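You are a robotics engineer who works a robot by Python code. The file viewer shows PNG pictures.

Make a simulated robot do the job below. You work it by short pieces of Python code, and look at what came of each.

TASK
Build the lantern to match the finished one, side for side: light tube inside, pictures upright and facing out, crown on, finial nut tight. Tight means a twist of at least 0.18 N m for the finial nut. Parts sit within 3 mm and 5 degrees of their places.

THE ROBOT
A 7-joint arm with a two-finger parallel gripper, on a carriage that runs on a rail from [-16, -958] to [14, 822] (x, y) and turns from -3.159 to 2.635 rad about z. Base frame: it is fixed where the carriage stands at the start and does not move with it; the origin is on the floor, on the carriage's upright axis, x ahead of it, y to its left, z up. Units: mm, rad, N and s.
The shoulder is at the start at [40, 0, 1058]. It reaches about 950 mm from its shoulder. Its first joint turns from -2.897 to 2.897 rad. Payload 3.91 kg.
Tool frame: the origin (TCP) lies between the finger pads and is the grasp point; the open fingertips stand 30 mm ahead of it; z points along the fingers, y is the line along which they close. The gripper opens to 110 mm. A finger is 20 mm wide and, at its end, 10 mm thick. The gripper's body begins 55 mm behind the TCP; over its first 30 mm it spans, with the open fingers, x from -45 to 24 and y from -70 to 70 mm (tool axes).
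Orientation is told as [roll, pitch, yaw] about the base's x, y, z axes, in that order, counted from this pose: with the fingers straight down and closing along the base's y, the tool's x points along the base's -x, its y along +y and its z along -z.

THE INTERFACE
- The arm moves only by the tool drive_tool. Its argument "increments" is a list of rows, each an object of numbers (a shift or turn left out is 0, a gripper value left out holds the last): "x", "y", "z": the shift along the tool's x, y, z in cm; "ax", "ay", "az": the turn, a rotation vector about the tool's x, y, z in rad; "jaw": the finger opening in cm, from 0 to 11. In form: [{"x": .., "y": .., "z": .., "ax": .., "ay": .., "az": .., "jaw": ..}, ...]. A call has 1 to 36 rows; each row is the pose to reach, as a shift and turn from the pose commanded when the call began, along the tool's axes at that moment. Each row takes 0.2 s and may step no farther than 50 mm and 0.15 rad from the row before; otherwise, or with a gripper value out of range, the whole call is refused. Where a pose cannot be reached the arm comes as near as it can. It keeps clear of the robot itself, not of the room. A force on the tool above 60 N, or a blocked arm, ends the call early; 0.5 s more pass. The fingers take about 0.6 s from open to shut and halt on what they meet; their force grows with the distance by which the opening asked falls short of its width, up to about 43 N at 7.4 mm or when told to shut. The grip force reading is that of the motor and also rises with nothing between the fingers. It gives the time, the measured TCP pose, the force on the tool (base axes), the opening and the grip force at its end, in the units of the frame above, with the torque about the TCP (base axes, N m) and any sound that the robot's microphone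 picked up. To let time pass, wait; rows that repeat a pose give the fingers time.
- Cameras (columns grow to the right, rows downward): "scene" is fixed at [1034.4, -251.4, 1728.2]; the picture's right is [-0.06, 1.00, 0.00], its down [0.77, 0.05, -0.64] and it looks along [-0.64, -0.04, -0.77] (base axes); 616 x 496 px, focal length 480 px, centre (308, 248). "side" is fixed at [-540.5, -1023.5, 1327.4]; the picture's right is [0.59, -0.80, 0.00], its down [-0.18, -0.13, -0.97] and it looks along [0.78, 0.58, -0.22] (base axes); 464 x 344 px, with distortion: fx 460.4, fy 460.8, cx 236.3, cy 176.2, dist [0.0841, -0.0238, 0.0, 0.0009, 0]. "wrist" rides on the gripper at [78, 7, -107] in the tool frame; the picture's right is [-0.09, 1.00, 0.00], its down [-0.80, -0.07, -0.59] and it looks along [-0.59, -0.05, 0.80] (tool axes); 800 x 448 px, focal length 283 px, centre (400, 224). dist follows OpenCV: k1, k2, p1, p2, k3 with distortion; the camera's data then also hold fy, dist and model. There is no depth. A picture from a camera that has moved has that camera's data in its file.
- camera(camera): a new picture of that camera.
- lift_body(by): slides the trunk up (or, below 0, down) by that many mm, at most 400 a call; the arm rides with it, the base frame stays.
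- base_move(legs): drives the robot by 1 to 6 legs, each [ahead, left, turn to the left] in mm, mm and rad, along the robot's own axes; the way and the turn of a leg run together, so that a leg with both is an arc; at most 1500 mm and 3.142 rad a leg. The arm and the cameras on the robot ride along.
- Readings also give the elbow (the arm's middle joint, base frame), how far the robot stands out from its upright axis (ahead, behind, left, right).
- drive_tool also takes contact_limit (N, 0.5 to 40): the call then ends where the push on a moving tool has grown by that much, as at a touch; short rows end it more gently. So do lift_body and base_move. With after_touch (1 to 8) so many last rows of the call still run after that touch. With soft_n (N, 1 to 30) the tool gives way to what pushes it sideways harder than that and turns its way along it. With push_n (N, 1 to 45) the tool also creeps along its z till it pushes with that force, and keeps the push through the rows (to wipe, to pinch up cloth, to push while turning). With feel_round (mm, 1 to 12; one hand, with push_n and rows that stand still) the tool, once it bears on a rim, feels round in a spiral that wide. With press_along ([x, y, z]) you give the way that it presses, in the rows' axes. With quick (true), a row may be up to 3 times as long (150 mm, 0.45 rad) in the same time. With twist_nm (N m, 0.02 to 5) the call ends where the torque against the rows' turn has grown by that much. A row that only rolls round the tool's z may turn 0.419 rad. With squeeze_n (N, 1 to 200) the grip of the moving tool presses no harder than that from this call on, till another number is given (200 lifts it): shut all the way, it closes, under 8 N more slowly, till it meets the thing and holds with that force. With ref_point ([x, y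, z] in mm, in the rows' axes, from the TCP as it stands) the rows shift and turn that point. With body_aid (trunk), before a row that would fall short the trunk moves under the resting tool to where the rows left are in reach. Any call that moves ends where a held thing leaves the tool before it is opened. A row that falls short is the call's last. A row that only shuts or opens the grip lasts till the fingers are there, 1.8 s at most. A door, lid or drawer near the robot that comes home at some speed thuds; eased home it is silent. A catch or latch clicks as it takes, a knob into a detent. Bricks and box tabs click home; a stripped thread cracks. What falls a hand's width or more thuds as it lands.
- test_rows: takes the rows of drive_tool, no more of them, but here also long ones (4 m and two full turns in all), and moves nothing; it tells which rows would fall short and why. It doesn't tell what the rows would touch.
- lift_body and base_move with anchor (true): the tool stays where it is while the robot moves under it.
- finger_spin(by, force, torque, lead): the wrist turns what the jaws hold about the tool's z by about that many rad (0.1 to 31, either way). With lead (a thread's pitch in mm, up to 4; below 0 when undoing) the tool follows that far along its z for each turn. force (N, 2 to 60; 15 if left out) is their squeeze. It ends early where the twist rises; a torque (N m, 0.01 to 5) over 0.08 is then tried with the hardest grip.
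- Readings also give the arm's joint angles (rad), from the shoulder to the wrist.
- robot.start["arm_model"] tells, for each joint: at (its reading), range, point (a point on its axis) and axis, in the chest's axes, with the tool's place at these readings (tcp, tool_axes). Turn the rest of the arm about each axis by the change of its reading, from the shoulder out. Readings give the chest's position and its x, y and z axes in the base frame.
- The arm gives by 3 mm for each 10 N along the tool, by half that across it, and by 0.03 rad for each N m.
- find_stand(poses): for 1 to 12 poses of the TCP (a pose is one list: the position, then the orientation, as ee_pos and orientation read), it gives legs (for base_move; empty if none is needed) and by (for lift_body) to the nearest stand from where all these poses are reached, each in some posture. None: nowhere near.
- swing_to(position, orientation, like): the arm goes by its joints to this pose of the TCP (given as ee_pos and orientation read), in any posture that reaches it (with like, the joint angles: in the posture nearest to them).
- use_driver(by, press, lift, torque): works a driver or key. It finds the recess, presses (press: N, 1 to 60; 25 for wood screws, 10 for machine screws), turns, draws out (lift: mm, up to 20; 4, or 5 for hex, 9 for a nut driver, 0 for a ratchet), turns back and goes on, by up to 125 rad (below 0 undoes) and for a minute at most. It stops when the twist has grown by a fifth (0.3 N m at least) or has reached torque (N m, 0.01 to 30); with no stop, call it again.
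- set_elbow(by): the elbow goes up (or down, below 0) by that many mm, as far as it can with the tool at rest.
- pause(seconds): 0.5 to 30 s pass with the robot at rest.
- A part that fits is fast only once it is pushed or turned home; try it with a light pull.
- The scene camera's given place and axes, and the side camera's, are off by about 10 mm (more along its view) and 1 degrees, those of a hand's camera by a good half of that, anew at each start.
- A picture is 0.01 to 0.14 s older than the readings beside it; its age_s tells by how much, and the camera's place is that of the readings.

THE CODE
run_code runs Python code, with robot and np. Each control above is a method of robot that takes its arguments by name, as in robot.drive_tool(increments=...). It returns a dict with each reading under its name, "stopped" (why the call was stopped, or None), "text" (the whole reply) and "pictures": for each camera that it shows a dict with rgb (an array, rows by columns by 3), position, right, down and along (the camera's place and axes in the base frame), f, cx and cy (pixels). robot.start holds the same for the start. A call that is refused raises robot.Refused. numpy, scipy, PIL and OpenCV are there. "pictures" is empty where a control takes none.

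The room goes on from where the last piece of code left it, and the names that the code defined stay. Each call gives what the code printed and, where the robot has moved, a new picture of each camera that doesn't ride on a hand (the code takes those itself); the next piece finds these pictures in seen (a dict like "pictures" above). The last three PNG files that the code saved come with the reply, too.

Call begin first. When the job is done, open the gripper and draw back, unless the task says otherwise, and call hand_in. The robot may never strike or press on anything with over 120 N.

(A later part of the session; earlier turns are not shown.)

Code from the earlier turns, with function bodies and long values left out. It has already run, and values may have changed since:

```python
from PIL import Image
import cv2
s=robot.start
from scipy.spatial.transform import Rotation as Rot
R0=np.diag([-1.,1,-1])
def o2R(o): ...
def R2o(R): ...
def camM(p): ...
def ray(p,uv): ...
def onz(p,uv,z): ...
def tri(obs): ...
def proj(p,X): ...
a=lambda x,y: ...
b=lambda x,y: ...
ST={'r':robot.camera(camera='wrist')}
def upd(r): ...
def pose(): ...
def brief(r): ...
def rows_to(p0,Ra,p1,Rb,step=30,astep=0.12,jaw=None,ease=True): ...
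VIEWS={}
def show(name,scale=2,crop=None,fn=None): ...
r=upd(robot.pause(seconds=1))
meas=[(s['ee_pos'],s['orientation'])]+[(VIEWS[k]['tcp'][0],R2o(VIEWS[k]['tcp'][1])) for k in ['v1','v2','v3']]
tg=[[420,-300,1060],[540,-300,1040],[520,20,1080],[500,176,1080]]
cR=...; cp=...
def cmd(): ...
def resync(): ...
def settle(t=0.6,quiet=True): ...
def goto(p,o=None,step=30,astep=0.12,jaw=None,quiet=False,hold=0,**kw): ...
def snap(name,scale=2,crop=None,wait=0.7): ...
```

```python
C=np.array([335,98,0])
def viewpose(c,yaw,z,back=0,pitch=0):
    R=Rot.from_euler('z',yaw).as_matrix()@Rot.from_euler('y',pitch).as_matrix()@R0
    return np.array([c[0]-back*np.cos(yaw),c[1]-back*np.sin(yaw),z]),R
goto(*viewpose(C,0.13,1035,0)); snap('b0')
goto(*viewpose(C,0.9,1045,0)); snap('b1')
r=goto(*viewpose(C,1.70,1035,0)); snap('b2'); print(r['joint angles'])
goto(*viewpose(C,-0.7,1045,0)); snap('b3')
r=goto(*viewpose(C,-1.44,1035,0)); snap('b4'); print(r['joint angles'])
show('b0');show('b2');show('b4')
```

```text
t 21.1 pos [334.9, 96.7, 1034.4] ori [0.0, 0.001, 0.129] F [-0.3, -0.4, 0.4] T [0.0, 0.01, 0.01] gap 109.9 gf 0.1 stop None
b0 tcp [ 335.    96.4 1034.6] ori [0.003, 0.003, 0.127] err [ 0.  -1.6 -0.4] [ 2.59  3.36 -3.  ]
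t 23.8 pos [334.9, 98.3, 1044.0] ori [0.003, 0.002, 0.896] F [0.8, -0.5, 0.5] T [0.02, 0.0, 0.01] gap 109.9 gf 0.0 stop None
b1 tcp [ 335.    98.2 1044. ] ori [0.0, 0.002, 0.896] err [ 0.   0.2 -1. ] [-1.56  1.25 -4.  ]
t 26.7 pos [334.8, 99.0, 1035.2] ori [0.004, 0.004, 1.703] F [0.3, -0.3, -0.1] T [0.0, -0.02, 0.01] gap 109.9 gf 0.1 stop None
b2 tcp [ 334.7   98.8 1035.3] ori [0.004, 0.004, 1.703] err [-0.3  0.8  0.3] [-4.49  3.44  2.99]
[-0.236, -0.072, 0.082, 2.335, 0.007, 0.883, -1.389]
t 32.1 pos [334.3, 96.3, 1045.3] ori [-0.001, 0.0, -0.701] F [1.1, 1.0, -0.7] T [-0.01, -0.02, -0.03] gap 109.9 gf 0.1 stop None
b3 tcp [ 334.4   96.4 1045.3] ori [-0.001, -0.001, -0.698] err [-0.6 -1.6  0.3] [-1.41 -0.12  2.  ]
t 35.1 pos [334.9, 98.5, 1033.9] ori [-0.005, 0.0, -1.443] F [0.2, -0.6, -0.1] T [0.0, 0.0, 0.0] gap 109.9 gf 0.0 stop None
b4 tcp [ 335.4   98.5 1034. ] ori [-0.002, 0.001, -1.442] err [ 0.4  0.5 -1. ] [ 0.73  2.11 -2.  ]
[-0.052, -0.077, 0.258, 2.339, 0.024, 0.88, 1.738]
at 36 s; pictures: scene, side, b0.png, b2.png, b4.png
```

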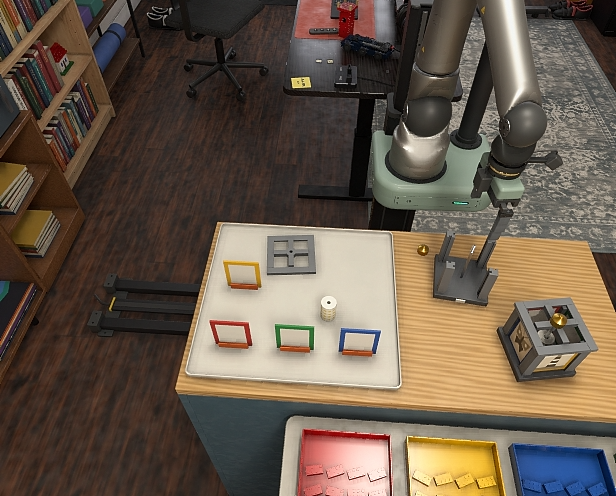

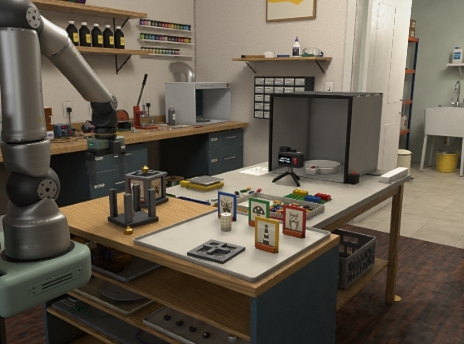

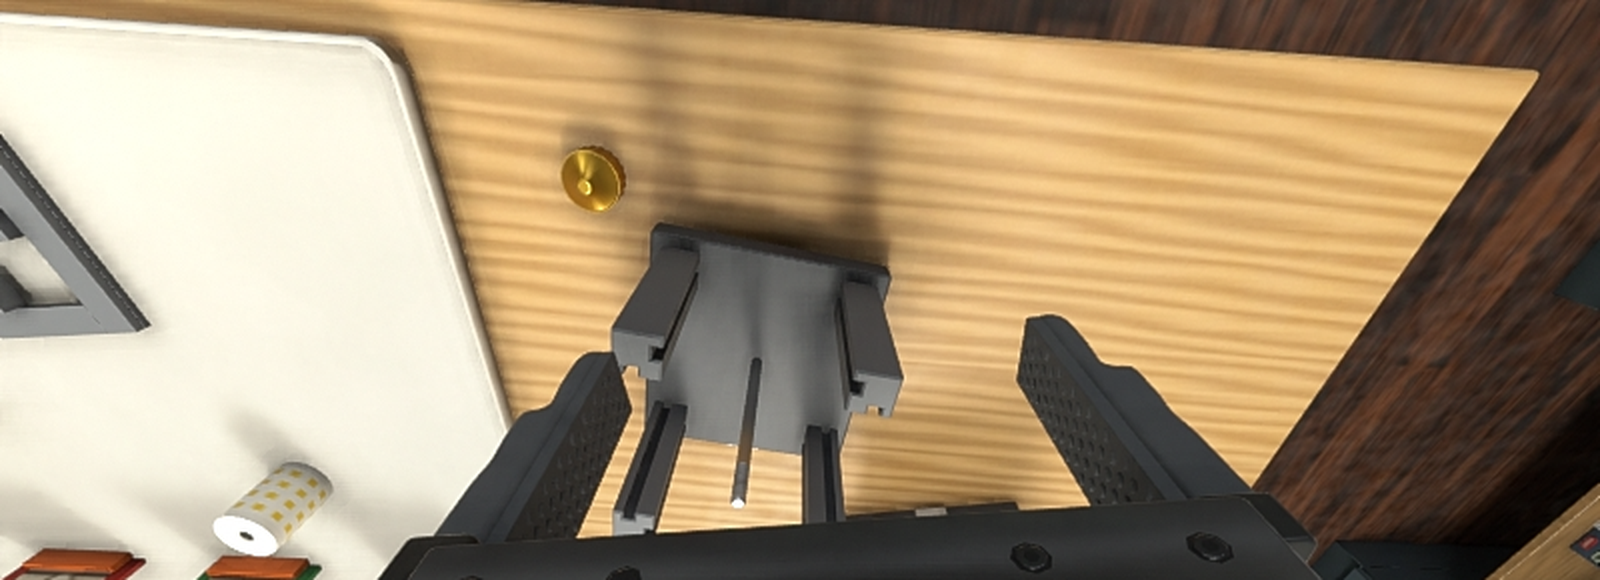

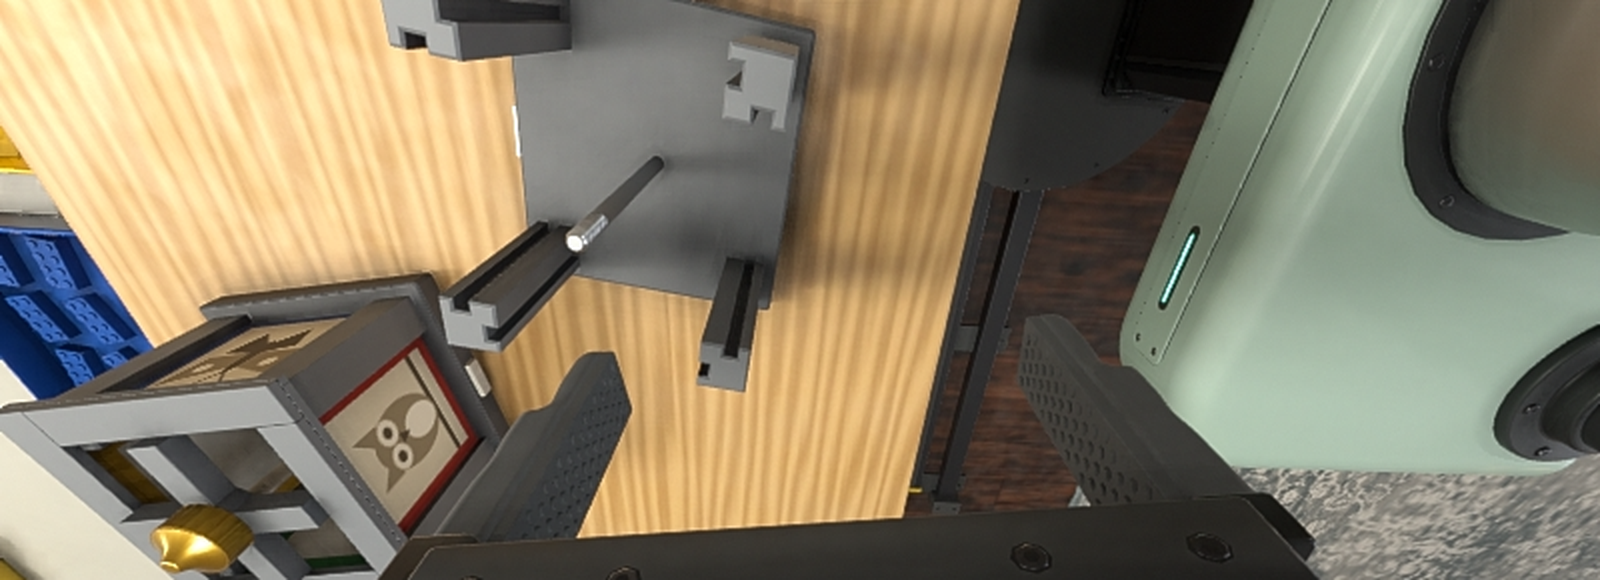

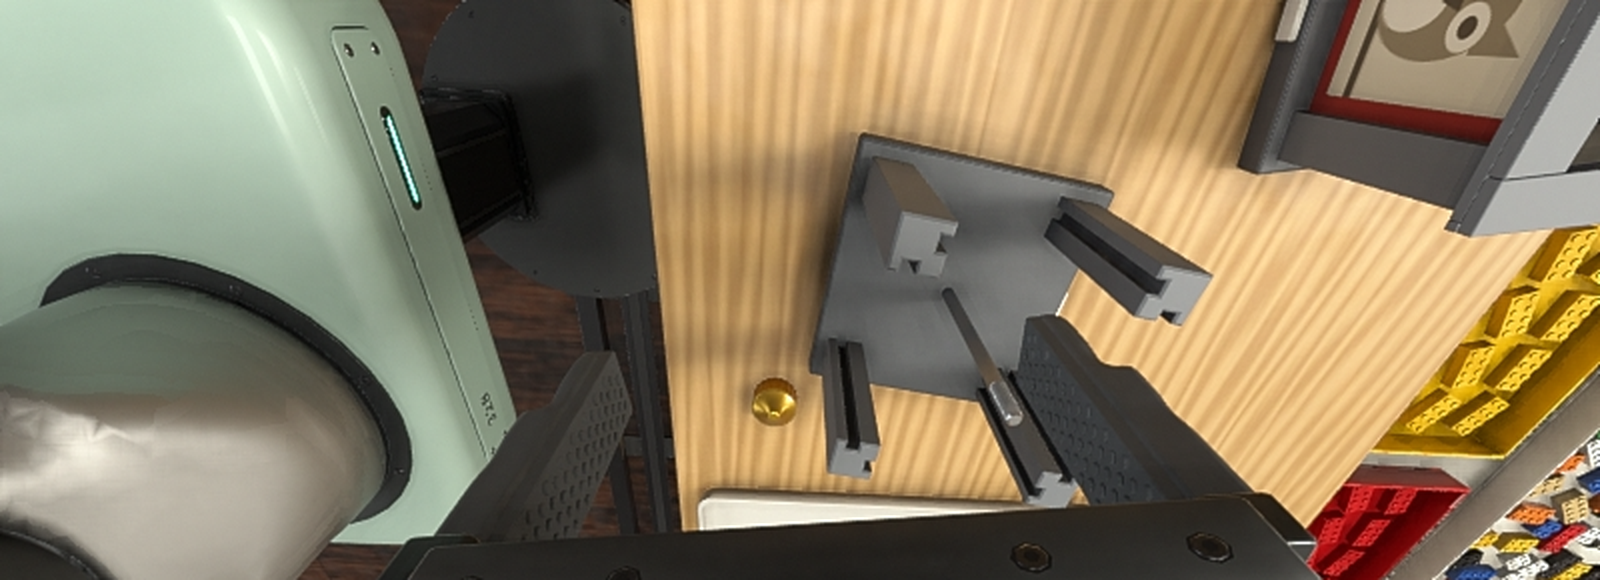

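```python
h=lambda x,y:(x/2-0.25,y/2-0.25)
V=VIEWS
print('before: rod top',*tri([(V['v5'],h(226,372)),(V['v6'],h(873,198)),(V['v7'],h(1006,338))]))
print('before: rod foot',*tri([(V['v5'],h(385,274)),(V['v6'],h(850,139)),(V['v7'],h(942,241))]))
print('after: rod top',*tri([(V['b0'],h(738,502)),(V['b2'],h(575,242)),(V['b4'],h(1014,419))]))
print('after: rod foot',*tri([(V['b0'],h(756,361)),(V['b2'],h(657,163)),(V['b4'],h(948,293))]))
print('nut',*tri([(V['v6'],h(566,98)),(V['v7'],h(682,205)),(V['b0'],h(584,187)),(V['b4'],h(775,416))]))
show('b1');show('b3')
im=Image.fromarray(seen['scene']['rgb']).crop((170,200,616,420)).resize((1784,880),Image.LANCZOS); im.save('a.png')
```

```text
before: rod top [348.02 130.26 981.68] [2.97 1.49 1.49]
before: rod foot [346.77 130.67 868.72] [2.98 2.07 0.93]
after: rod top [404.61  73.62 978.1 ] [2.02 5.12 4.62]
after: rod foot [405.06  72.95 862.14] [2.33 6.01 5.65]
nut [318.98  -0.95 866.64] [2.84 2.67 0.41 5.71]
at 36 s; pictures: b1.png, b3.png, a.png
```

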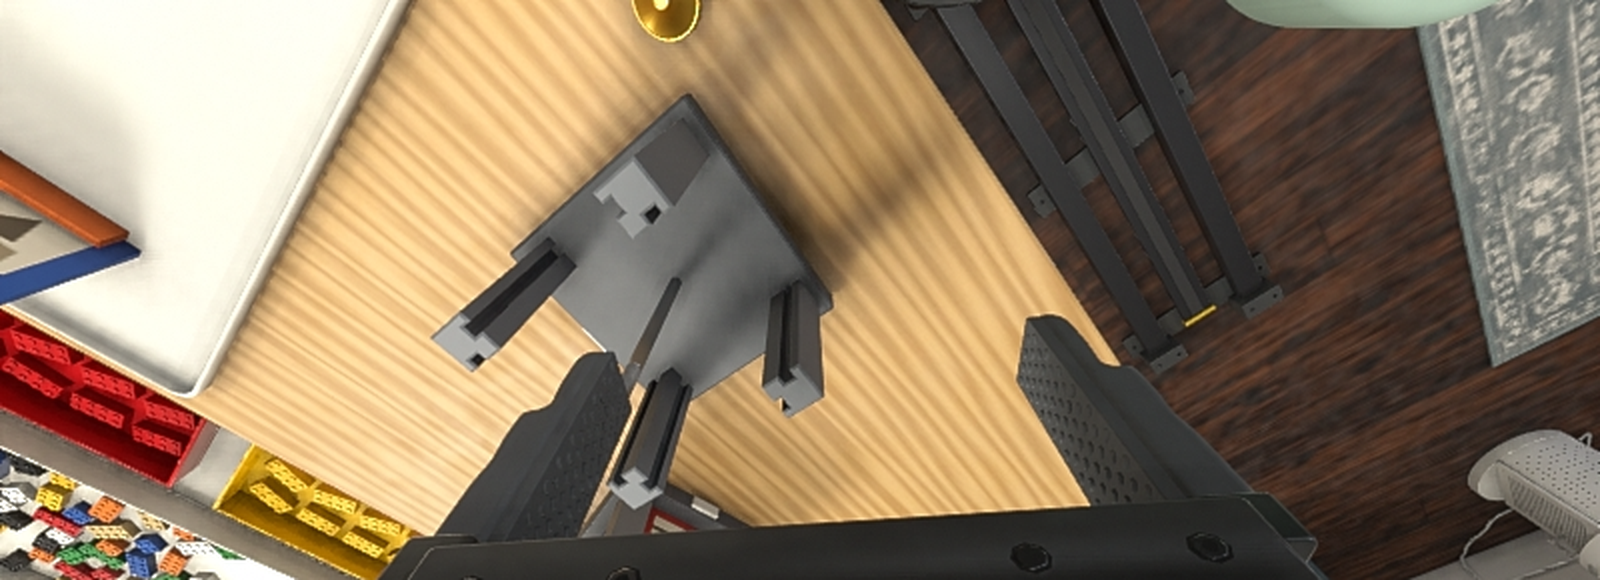

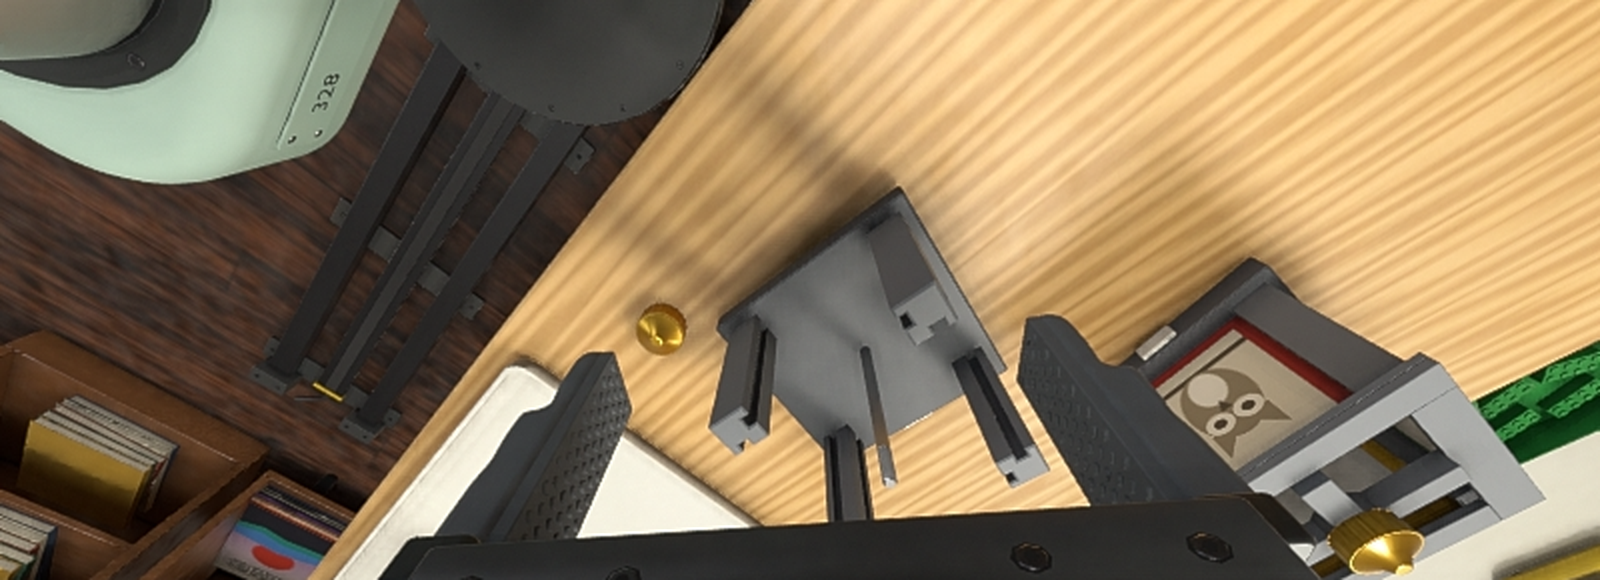

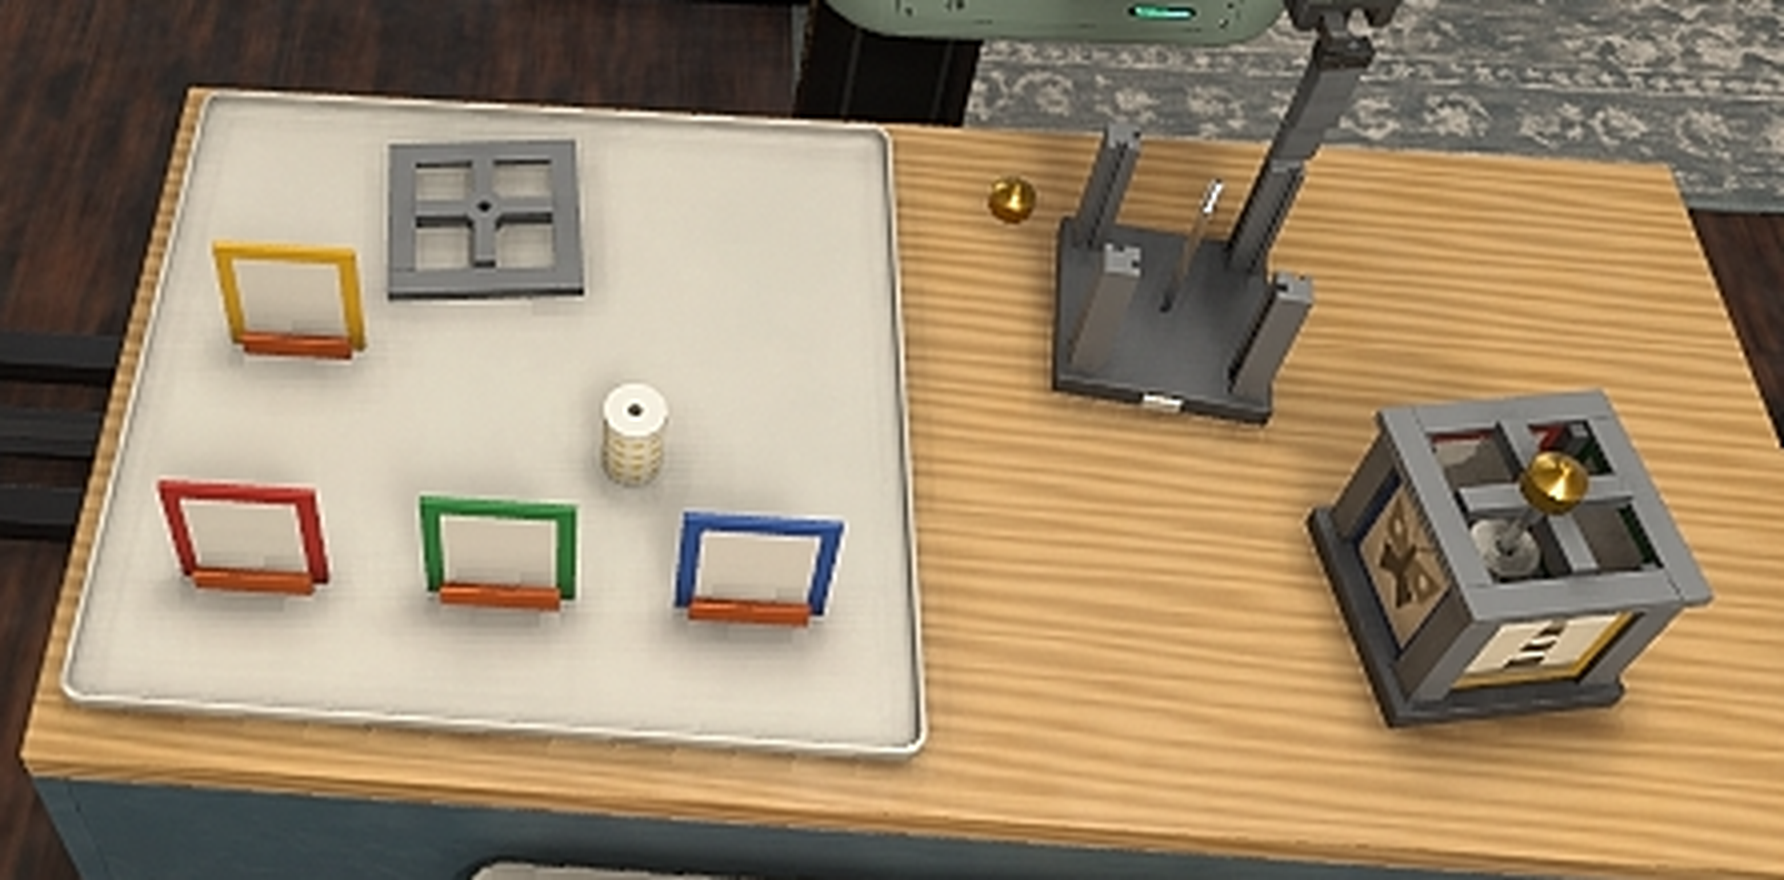

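```python
C=np.array([404,74,0])
goto(*viewpose(C,-1.40,1040,0),quiet=True); snap('c0')
goto(*viewpose(C,-0.6,1050,-10),quiet=True); snap('c1')
goto(*viewpose(C,0.17,1035,0),quiet=True); snap('c2')
goto(*viewpose(C,0.17,1045,30,-0.45),quiet=True); snap('c3')
goto(*viewpose(C,0.17,1045,-10,0.4),quiet=True); snap('c4')
goto(*viewpose(C,1.74,1035,0),quiet=True); snap('c5')
r=goto(*viewpose(C,2.6,1040,-10),quiet=True); snap('c6')
r=goto(*viewpose(C,3.2,1035,0),quiet=True); snap('c7'); print(r['joint angles'])
show('c2');show('c3');show('c4')
```

```text
c0 tcp [ 405.    75.  1040.4] ori [0.0, 0.001, -1.399] err [1.  1.  0.4] [0.99 0.17 1.  ]
c1 tcp [ 411.5   67.3 1050.4] ori [0.003, 0.002, -0.6] err [-0.75 -1.05  0.4 ] [ 3.61 -0.04 -0.  ]
c2 tcp [ 404.2   73.9 1035.2] ori [0.003, 0.0, 0.167] err [ 0.2 -0.1  0.2] [ 2.96  0.5  -3.  ]
c3 tcp [ 373.8   68.9 1043.8] ori [0.002, -0.449, 0.165] err [-0.63 -0.02 -1.2 ] [ 1.61  1.29 -4.13]
c4 tcp [ 412.6   73.7 1045.2] ori [-0.002, 0.399, 0.167] err [-1.26 -1.99  0.2 ] [-1.65 -1.29 -2.22]
c5 tcp [ 403.7   74.  1035.7] ori [-0.001, -0.003, 1.739] err [-0.3  0.   0.7] [ 3.13 -0.48 -1.  ]
c6 tcp [ 395.1   78.5 1039.1] ori [0.002, -0.001, 2.597] err [-0.33 -0.66 -0.9 ] [-1.2   1.89 -3.  ]
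c7 tcp [ 403.6   72.7 1037.1] ori [0.0, -0.003, -3.081] err [-0.4 -1.3  2.1] [-0.18  2.99  2.19]
[0.304, 0.086, 0.525, 2.166, -0.054, 0.904, -2.948]
at 59 s; pictures: scene, side, c2.png, c3.png, c4.png
```

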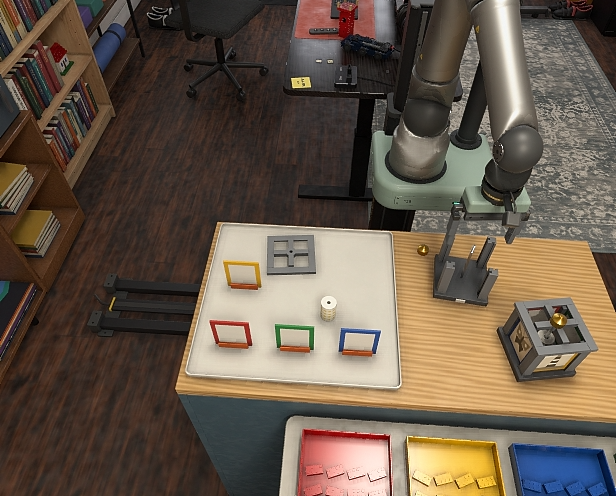

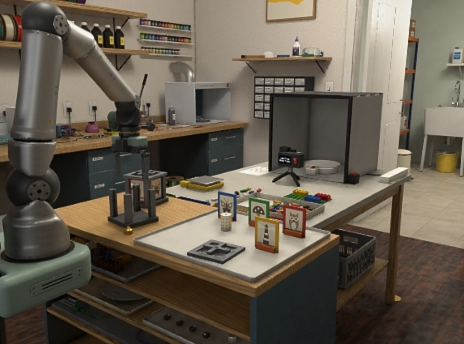

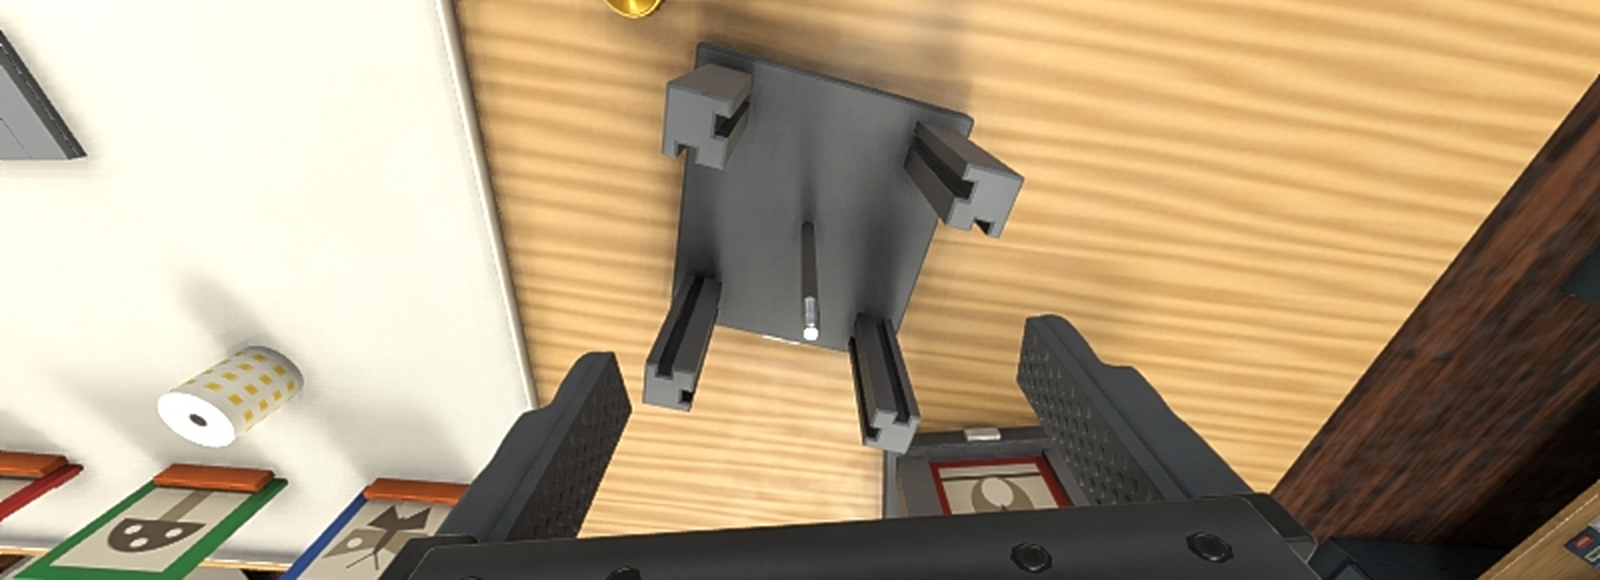

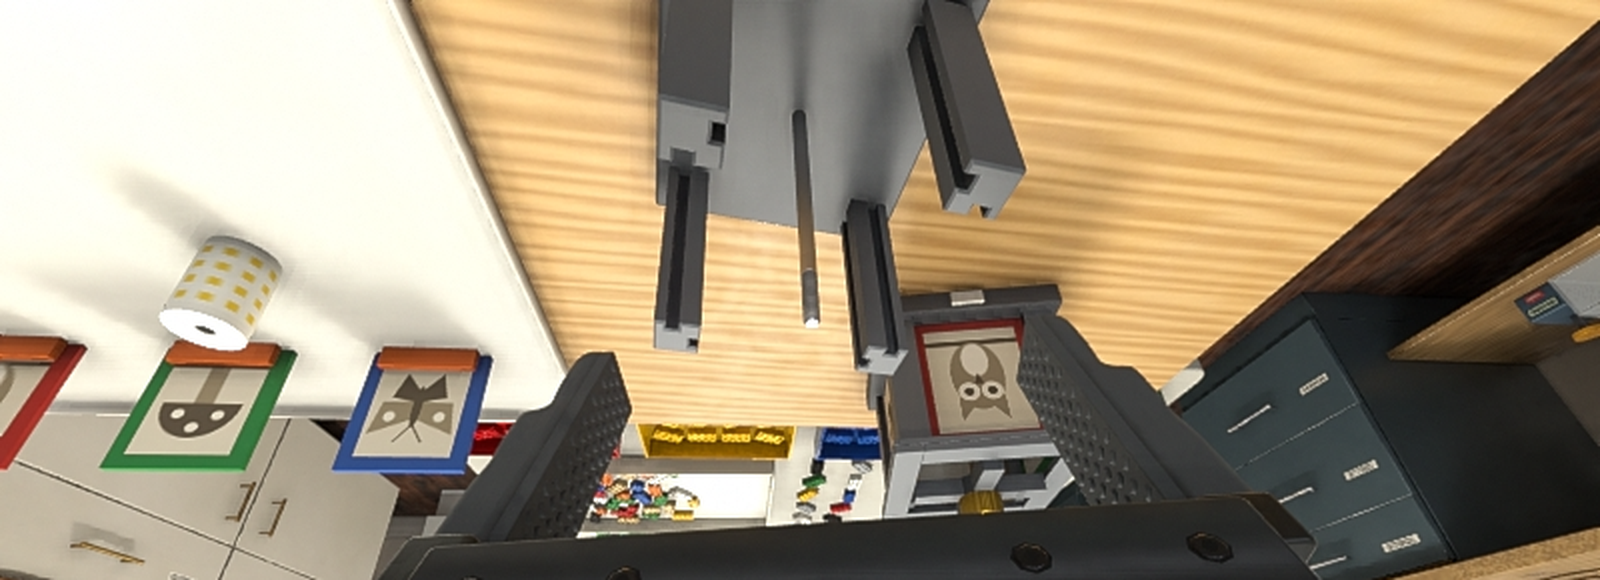

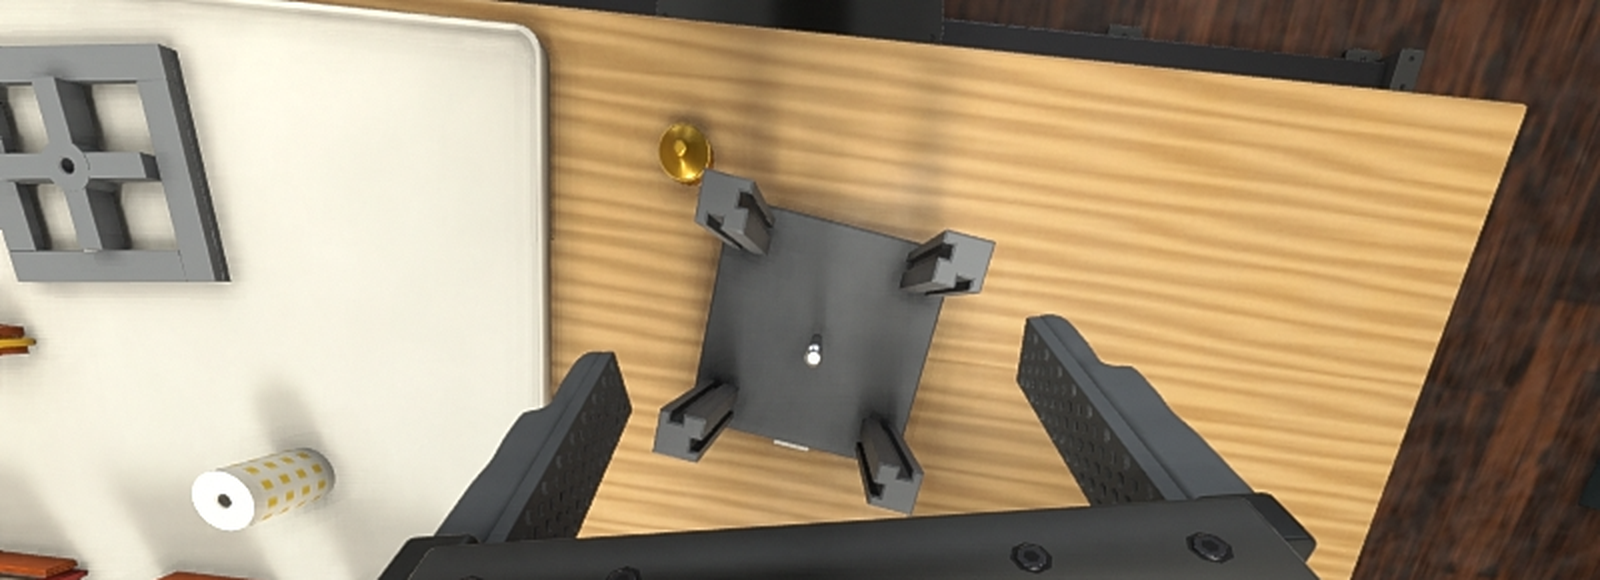

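```python
from scipy.optimize import least_squares
from scipy.sparse import lil_matrix
import pickle,itertools
# nominal hand-eye from settled views
HE_t=np.mean([V[k]['tcp'][1].T@(V[k]['position']-V[k]['tcp'][0]) for k in V if k[0] in 'bc'],0)
HE_R=Rot.from_matrix([V[k]['tcp'][1].T@camM(V[k]).T for k in V if k[0] in 'bc']).mean().as_matrix()
print(HE_t,HE_R.round(4).tolist())
for k in V:
    if k[0] in 'bc': print(k,V[k]['tcp'][1].T@(V[k]['position']-V[k]['tcp'][0])-HE_t, Rot.from_matrix(V[k]['tcp'][1].T@camM(V[k]).T@HE_R.T).as_rotvec()*1000)
gm=np.full((448,800),255,np.uint8)
cv2.fillPoly(gm,[np.array([(160,448),(180,280),(205,258),(255,198),(290,170),(314,170),(322,205),(298,260),(550,245),(503,195),(508,152),(535,152),(578,180),(645,242),(690,310),(800,430),(800,448)])],0)
gm[300:]=0
sift=cv2.SIFT_create(contrastThreshold=0.02)
F={}
names=[k for k in V]
for k in names:
    g=cv2.cvtColor(V[k]['rgb'],cv2.COLOR_RGB2GRAY)
    kp,de=sift.detectAndCompute(g,gm); F[k]=(np.array([q.pt for q in kp])-0.25,de)
M=[]
bf=cv2.BFMatcher()
def rays(p,uv):
    d=np.c_[(uv[:,0]-p['cx'])/p['f'],(uv[:,1]-p['cy'])/p['f'],np.ones(len(uv))]@camM(p); return d/np.linalg.norm(d,axis=1)[:,None]
for i,j in itertools.combinations(names,2):
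    m=bf.knnMatch(F[i][1],F[j][1],k=2); m=[x for x,y in m if x.distance<0.75*y.distance]
    if not m: continue
    ui=F[i][0][[x.queryIdx for x in m]];uj=F[j][0][[x.trainIdx for x in m]]
    di,dj=rays(V[i],ui),rays(V[j],uj); bl=V[j]['position']-V[i]['position']
    n=np.cross(di,dj); nn=np.linalg.norm(n,axis=1)
    ti=np.einsum('ij,ij->i',np.cross(bl,dj),n)/nn**2; tj=np.einsum('ij,ij->i',np.cross(bl,di),n)/nn**2
    e=np.abs(n@bl)/nn
    ok=(ti>100)&(tj>100)&(ti<2500)&(e<8+0.02*ti)
    for q in np.where(ok)[0]: M.append((i,j,ui[q],uj[q],V[i]['position']+di[q]*ti[q]))
print(len(M))
from collections import Counter
print(Counter((m[0],m[1]) for m in M).most_common(60))
```

```text
[  77.48    6.9  -107.35] [[-0.0876, -0.8008, -0.5925], [0.9962, -0.0703, -0.0523], [0.0002, -0.5948, 0.8039]]
b0 [-0.94  0.43  1.1 ] [ 1.88 -0.78 -0.65]
b1 [-0.19  1.23 -2.2 ] [-1.48 -0.17  1.07]
b2 [1.41 0.53 0.09] [-0.24 -3.65  1.92]
b3 [ 0.31 -0.04  0.16] [-0.41  2.06 -2.76]
b4 [ 0.7  -0.33  0.21] [ 0.52 -1.41 -0.88]
c0 [-0.08 -3.13  0.82] [-0.34  0.21 -2.07]
c1 [0.09 0.59 1.72] [ 1.11 -0.74  0.9 ]
c2 [ 0.48  0.78 -0.23] [ 0.13  0.49 -0.33]
c3 [ 0.58 -1.08 -1.74] [-3.26 -0.38 -0.31]
c4 [-0.25  1.57 -0.54] [-0.58  2.32  0.42]
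c5 [-1.36  0.39  0.31] [-0.09  0.18  0.85]
c6 [-0.44  0.25 -0.72] [ 2.1  -0.54  0.28]
c7 [-0.3  -1.2   1.01] [0.66 2.39 1.57]
3611
[(('v1', 'v2'), 153), (('v6', 'v7'), 132), (('v4', 'v6'), 126), (('b3', 'c1'), 114), (('b0', 'c2'), 109), (('b4', 'c0'), 105), (('v6', 'c2'), 98), (('b2', 'c5'), 92), (('v6', 'b0'), 91), (('v3', 'v4'), 80), (('v7', 'b0'), 74), (('v4', 'v7'), 65), (('c2', 'c3'), 62), (('v3', 'v6'), 59), (('v3', 'c2'), 55), (('v7', 'c2'), 52), (('c6', 'c7'), 48), (('v6', 'c4'), 47), (('b3', 'b4'), 47), (('b4', 'c1'), 47), (('b0', 'c4'), 46), (('v6', 'c3'), 45), (('b1', 'c2'), 44), (('v4', 'c2'), 43), (('v3', 'v7'), 41), (('v4', 'b0'), 40), (('b1', 'b2'), 39), (('b0', 'c3'), 38), (('b2', 'c3'), 38), (('v3', 'b0'), 35), (('c2', 'c4'), 34), (('b1', 'c3'), 31), (('v6', 'c1'), 30), (('c5', 'c6'), 30), (('b2', 'b3'), 29), (('v3', 'c5'), 27), (('b2', 'c2'), 27), (('v3', 'c6'), 26), (('b0', 'b3'), 26), (('c1', 'c4'), 25), (('v7', 'c4'), 24), (('c1', 'c2'), 24), (('b2', 'b4'), 22), (('c0', 'c1'), 22), (('b0', 'b1'), 21), (('v6', 'b2'), 20), (('v6', 'b3'), 20), (('b2', 'c6'), 20), (('b3', 'c3'), 20), (('c1', 'c3'), 20), (('c1', 'c6'), 20), (('v7', 'c1'), 19), (('b2', 'c1'), 19), (('v4', 'c4'), 18), (('b1', 'b4'), 18), (('b3', 'c2'), 18), (('v3', 'b2'), 17), (('v2', 'v3'), 16), (('v5', 'c5'), 16), (('v6', 'b4'), 16)]
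at 59 s; pictures: none, as the robot has not moved
```

```python
for i in range(4):
    r=settle(0.6); tp,tR=pose()
    p=robot.camera(camera='wrist')['pictures']['wrist']
    print(r['ee_pos'],r['orientation'],r['joint angles'],p['position'],(tR.T@(p['position']-tp)-HE_t),p['along'])
print(r['text'])
```

```text
[403.6, 72.7, 1037.2] [0.0, -0.003, -3.081] [0.304, 0.086, 0.525, 2.166, -0.054, 0.904, -2.948] [ 481.3   71.7 1143.3] [-0.3  -1.2   1.01] [-0.59  0.02 -0.8 ]
[403.6, 72.7, 1037.2] [0.0, -0.003, -3.081] [0.304, 0.086, 0.525, 2.166, -0.054, 0.904, -2.948] [ 481.3   71.7 1143.2] [-0.3  -1.2   1.11] [-0.59  0.02 -0.8 ]
[403.6, 72.7, 1037.2] [0.0, -0.003, -3.081] [0.304, 0.086, 0.525, 2.166, -0.054, 0.904, -2.948] [ 481.3   71.7 1143.3] [-0.3  -1.2   1.01] [-0.59  0.02 -0.8 ]
[403.6, 72.7, 1037.2] [0.0, -0.003, -3.081] [0.304, 0.086, 0.525, 2.166, -0.054, 0.904, -2.948] [ 481.3   71.7 1143.3] [-0.3  -1.2   1.01] [-0.59  0.02 -0.8 ]
t: 61.1
ee_pos: [403.6, 72.7, 1037.2]
orientation: [0.0, -0.003, -3.081]
force: [0.4, 0.1, 1.1]
mean force: [-0.23, 0.16, 0.17]
wrist_torque: [0.01, 0.03, 0.01]
finger_gap: 109.9
grip_force: 0.1
joint angles: [0.304, 0.086, 0.525, 2.166, -0.054, 0.904, -2.948]
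elbow: [107.7, -0.7, 1433.9]
trunk travel left (down, up): [-503.0, 87.0]
robot x, y, heading: [-1.5, -1.2, -0.001]
stands out: [507.0, 209.0, 1034.0, 1170.0]
chest position: [-1.2, 0.3, 1057.7]
chest axes: [[1.0, 0.0, 0.0], [0.0, 1.0, 0.0], [0.0, 0.0, 1.0]]
at 61 s; pictures: scene, side
```

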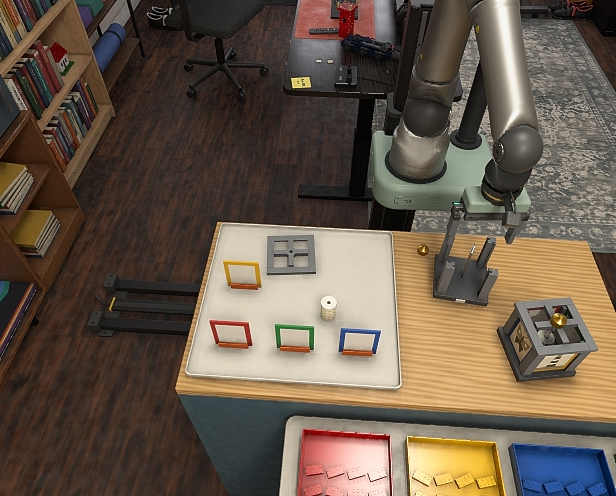

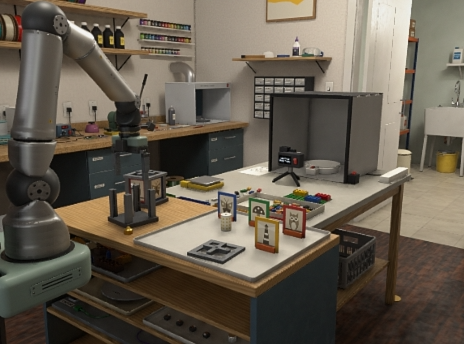

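```python
f0=283.2
before={'v1','v2','v3','v4','v5','v6','v7'}
MM=[m for m in M if not((m[0] in before)!=(m[1] in before) and abs(m[4][0]-380)<110 and abs(m[4][1]-100)<110 and m[4][2]>845)]
idx={k:i for i,k in enumerate(names)}
I=np.array([idx[m[0]] for m in MM]);J=np.array([idx[m[1]] for m in MM])
UI=np.array([m[2] for m in MM]);UJ=np.array([m[3] for m in MM])
P0=np.array([V[k]['position'] for k in names]);
def orth(A):
    u,_,vt=np.linalg.svd(A);return u@vt
RC0=np.array([orth(camM(V[k]).T) for k in names])
TP=np.array([V[k]['tcp'][0] for k in names]);TR=np.array([V[k]['tcp'][1] for k in names])
wt=np.array([0.2 if k in('v1','v2','v3','v4') else 1 for k in names])
def unpack(x):
    he=x[:6];d=x[9:].reshape(-1,6)
    dR=Rot.from_rotvec(he[3:]/1000).as_matrix()
    # given camera pose corrected by the mount error (in camera axes)
    Pg=P0+RC0@he[:3]; Rg=RC0@dR
    P=Pg+d[:,:3]; Rr=Rot.from_rotvec(d[:,3:]/1000).as_matrix()@Rg
    Pt=TP+TR@(HE_t+HE_R@he[:3]); Rt=TR@HE_R@dR
    return P,Rr,d,np.c_[P-Pt,Rot.from_matrix(Rr@Rt.transpose(0,2,1)).as_rotvec()*1000]
def epi(x,P,Rr):
    f=f0+x[6];cx=400+x[7];cy=224+x[8]
    a=np.c_[(UI[:,0]-cx)/f,(UI[:,1]-cy)/f,np.ones(len(UI))];b=np.c_[(UJ[:,0]-cx)/f,(UJ[:,1]-cy)/f,np.ones(len(UI))]
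    da=np.einsum('nij,nj->ni',Rr[I],a);db=np.einsum('nij,nj->ni',Rr[J],b);t=P[J]-P[I]
    la=np.einsum('nji,nj->ni',Rr[I],np.cross(t,db));lb=np.einsum('nji,nj->ni',Rr[J],np.cross(t,da))
    e=np.einsum('ni,ni->n',a,la)
    return f*e/np.sqrt((la[:,:2]**2).sum(1)+(lb[:,:2]**2).sum(1))
sg=np.array([.7,.7,.7,1.5,1.5,1.5])
def res(x,c=0.5):
    P,Rr,d,dt=unpack(x); e=epi(x,P,Rr)/c
    e=np.sign(e)*np.sqrt(np.log1p(e*e))
    return np.r_[e*1.5,(d/sg*wt[:,None]).ravel(),(dt/sg*wt[:,None]).ravel(),x[:3]/6,x[3:6]/12,x[6]/0.3,x[7:9]/0.5]
x=np.zeros(9+6*len(names))
for c in(4,1.5,0.5):
    o=least_squares(res,x,args=(c,),max_nfev=25);x=o.x
    P,Rr,d,dt=unpack(x);e=epi(x,P,Rr);print(c,x[:9],np.median(abs(e)),(abs(e)<0.7).mean())
cov=np.linalg.inv(o.jac.T@o.jac);print('sd',np.sqrt(np.diag(cov))[:9])
for k,a_,b_ in zip(names,d,dt): print(k,a_,b_)
print('cam in tool',HE_t+HE_R@x[:3])
XBA=x.copy()
```

```text
4 [-3.75  2.99 -1.93 -6.25 -3.67 -0.02  0.04  0.03 -0.17] 0.32121714004249585 0.6676080203332392
1.5 [-4.47  3.38 -2.58 -6.46 -4.29  0.9   0.02 -0.52 -0.19] 0.27037969899560704 0.684269980231573
0.5 [-4.6   3.49 -3.19 -7.26 -4.69  0.68  0.21 -0.75 -0.1 ] 0.24987418115777954 0.68539960463146
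sd [0.21 0.55 0.83 0.73 0.84 1.07 0.2  0.13 0.2 ]
v1 [ 1.72 -0.86  0.43  1.29  1.19  4.  ] [ 0.56 -1.36  1.25  1.27 -0.02  2.52]
v2 [1.23 1.43 1.02 1.44 2.7  0.89] [-0.32  1.82  0.24  1.92  1.32  1.37]
v3 [ 0.93  1.    0.53  0.75  0.54 -0.33] [ 0.9  -1.39  0.24 -0.13  3.58 -0.59]
v4 [ 2.32 -0.53 -0.62  0.21  1.13  1.  ] [ 1.37 -0.78  0.23  2.91  2.88 -2.1 ]
v5 [ 0.42 -0.3   0.31  0.08 -1.01  0.23] [-0.74 -0.33  1.16 -0.51 -1.2  -1.96]
v6 [ 0.27 -0.32 -0.6  -0.43 -0.32 -0.41] [-0.26  0.11  1.31  0.29  1.61  1.27]
v7 [ 0.86  0.4  -0.25  1.14 -0.47 -0.08] [ 0.03  0.03 -0.03  0.45  1.23  1.27]
b0 [-1.4   0.53  0.8   0.03 -0.27 -0.01] [-0.53  1.09 -0.29 -1.73 -1.29  0.64]
b1 [ 0.57 -0.25 -1.38 -0.19  1.06  0.6 ] [-0.27  0.67  0.82  0.86  2.11 -0.47]
b2 [ 0.15  0.24 -0.44 -1.21 -0.83  0.74] [-0.18 -1.25 -0.52  2.37 -0.12 -1.19]
b3 [ 0.43  0.38 -0.19 -0.24 -1.04 -1.18] [ 0.19  0.53 -0.36  1.41  0.28  1.58]
b4 [-0.31 -0.53  0.64 -0.4  -0.53 -1.92] [-0.73  0.13  0.44 -1.86 -0.2  -1.03]
c0 [ 1.08  0.27  0.04 -0.75  0.84 -1.82] [-1.99 -0.35 -0.78 -0.48  0.53  0.25]
c1 [0.08 0.4  1.11 0.15 0.27 0.07] [ 0.34  0.95 -0.6  -1.18  0.3  -0.83]
c2 [ 0.48 -1.08 -0.22 -0.59  0.12  0.56] [-0.12 -0.39  0.01 -0.8   0.59  0.89]
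c3 [ 0.89  0.24 -0.82 -1.43  0.04 -0.51] [-0.18 -1.05  0.48  1.4   0.12  1.18]
c4 [ 0.03 -0.12 -0.89  0.86 -1.2   0.36] [ 0.2   1.5  -0.5   0.84  1.15 -0.25]
c5 [ 1.11 -1.12  0.42 -1.2  -0.46  0.56] [ 0.5   0.15  0.12 -1.4  -0.4  -0.3 ]
c6 [ 0.15 -0.42  0.48 -0.06  0.16  0.48] [-0.35 -0.42  1.21  2.02 -0.47  0.2 ]
c7 [-0.34 -0.42 -0.3  -0.07  0.97  0.88] [-0.72  0.75 -1.31  0.73 -1.37 -0.69]
cam in tool [  76.99    2.24 -111.99]
at 61 s; pictures: none, as the robot has not moved
```

```python
HE={'t':XBA[:3].copy(),'r':XBA[3:6].copy(),'f':283.2,'cx':399.5,'cy':223.5}
def fixcam(p):
    dR=Rot.from_rotvec(HE['r']/1000).as_matrix()
    Rc=orth(camM(p).T); Pg=p['position']+Rc@HE['t']; Rg=Rc@dR
    tp,tR=p['tcp']; Pt=tp+tR@(HE_t+HE_R@HE['t']); Rt=tR@HE_R@dR
    Pm=0.6*Pg+0.4*Pt; Rm=Rot.from_matrix([Rg,Rt]).mean([0.7,0.3]).as_matrix()
    return mkcam(Pm,Rm,p)
def mkcam(Pm,Rm,p):
    return dict(position=Pm,right=Rm[:,0],down=Rm[:,1],along=Rm[:,2],f=HE['f'],cx=HE['cx'],cy=HE['cy'],rgb=p['rgb'],tcp=p['tcp'])
CAM={k:mkcam(P[i],Rr[i],V[k]) for i,k in enumerate(names)}
def zoom(name,crop,scale,fn=None,segs=None,pts=None,gamma=1.0,grid=0):
    rgb=(V[name] if isinstance(name,str) else name)['rgb']
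    im=np.array(Image.fromarray(rgb).crop(crop).resize((int((crop[2]-crop[0])*scale),int((crop[3]-crop[1])*scale)),Image.BICUBIC))
    if gamma!=1: im=(255*(im/255.)**gamma).astype(np.uint8)
    im=np.ascontiguousarray(im)
    T=lambda uv:tuple(int(round(q*16)) for q in ((np.array(uv)+0.5-np.array(crop[:2]))*scale-0.5))
    if segs is not None:
        for a_,b_ in segs: cv2.line(im,T(a_),T(b_),(255,0,255),1,cv2.LINE_AA,4)
    if pts is not None:
        for a_ in pts: cv2.circle(im,T(a_),24,(0,255,0),-1,cv2.LINE_AA,4)
    Image.fromarray(im).save(fn or 'z_%s.png'%name)
    return lambda x,y:((x+0.5)/scale-0.5+crop[0],(y+0.5)/scale-0.5+crop[1])
z2=zoom('c2',(300,10,540,240),5,gamma=0.75)
z5=zoom('c5',(300,10,540,240),5,gamma=0.75)
z7=zoom('c7',(300,10,540,240),5,gamma=0.75)
```

```text
at 61 s; pictures: z_c2.png, z_c5.png, z_c7.png
```

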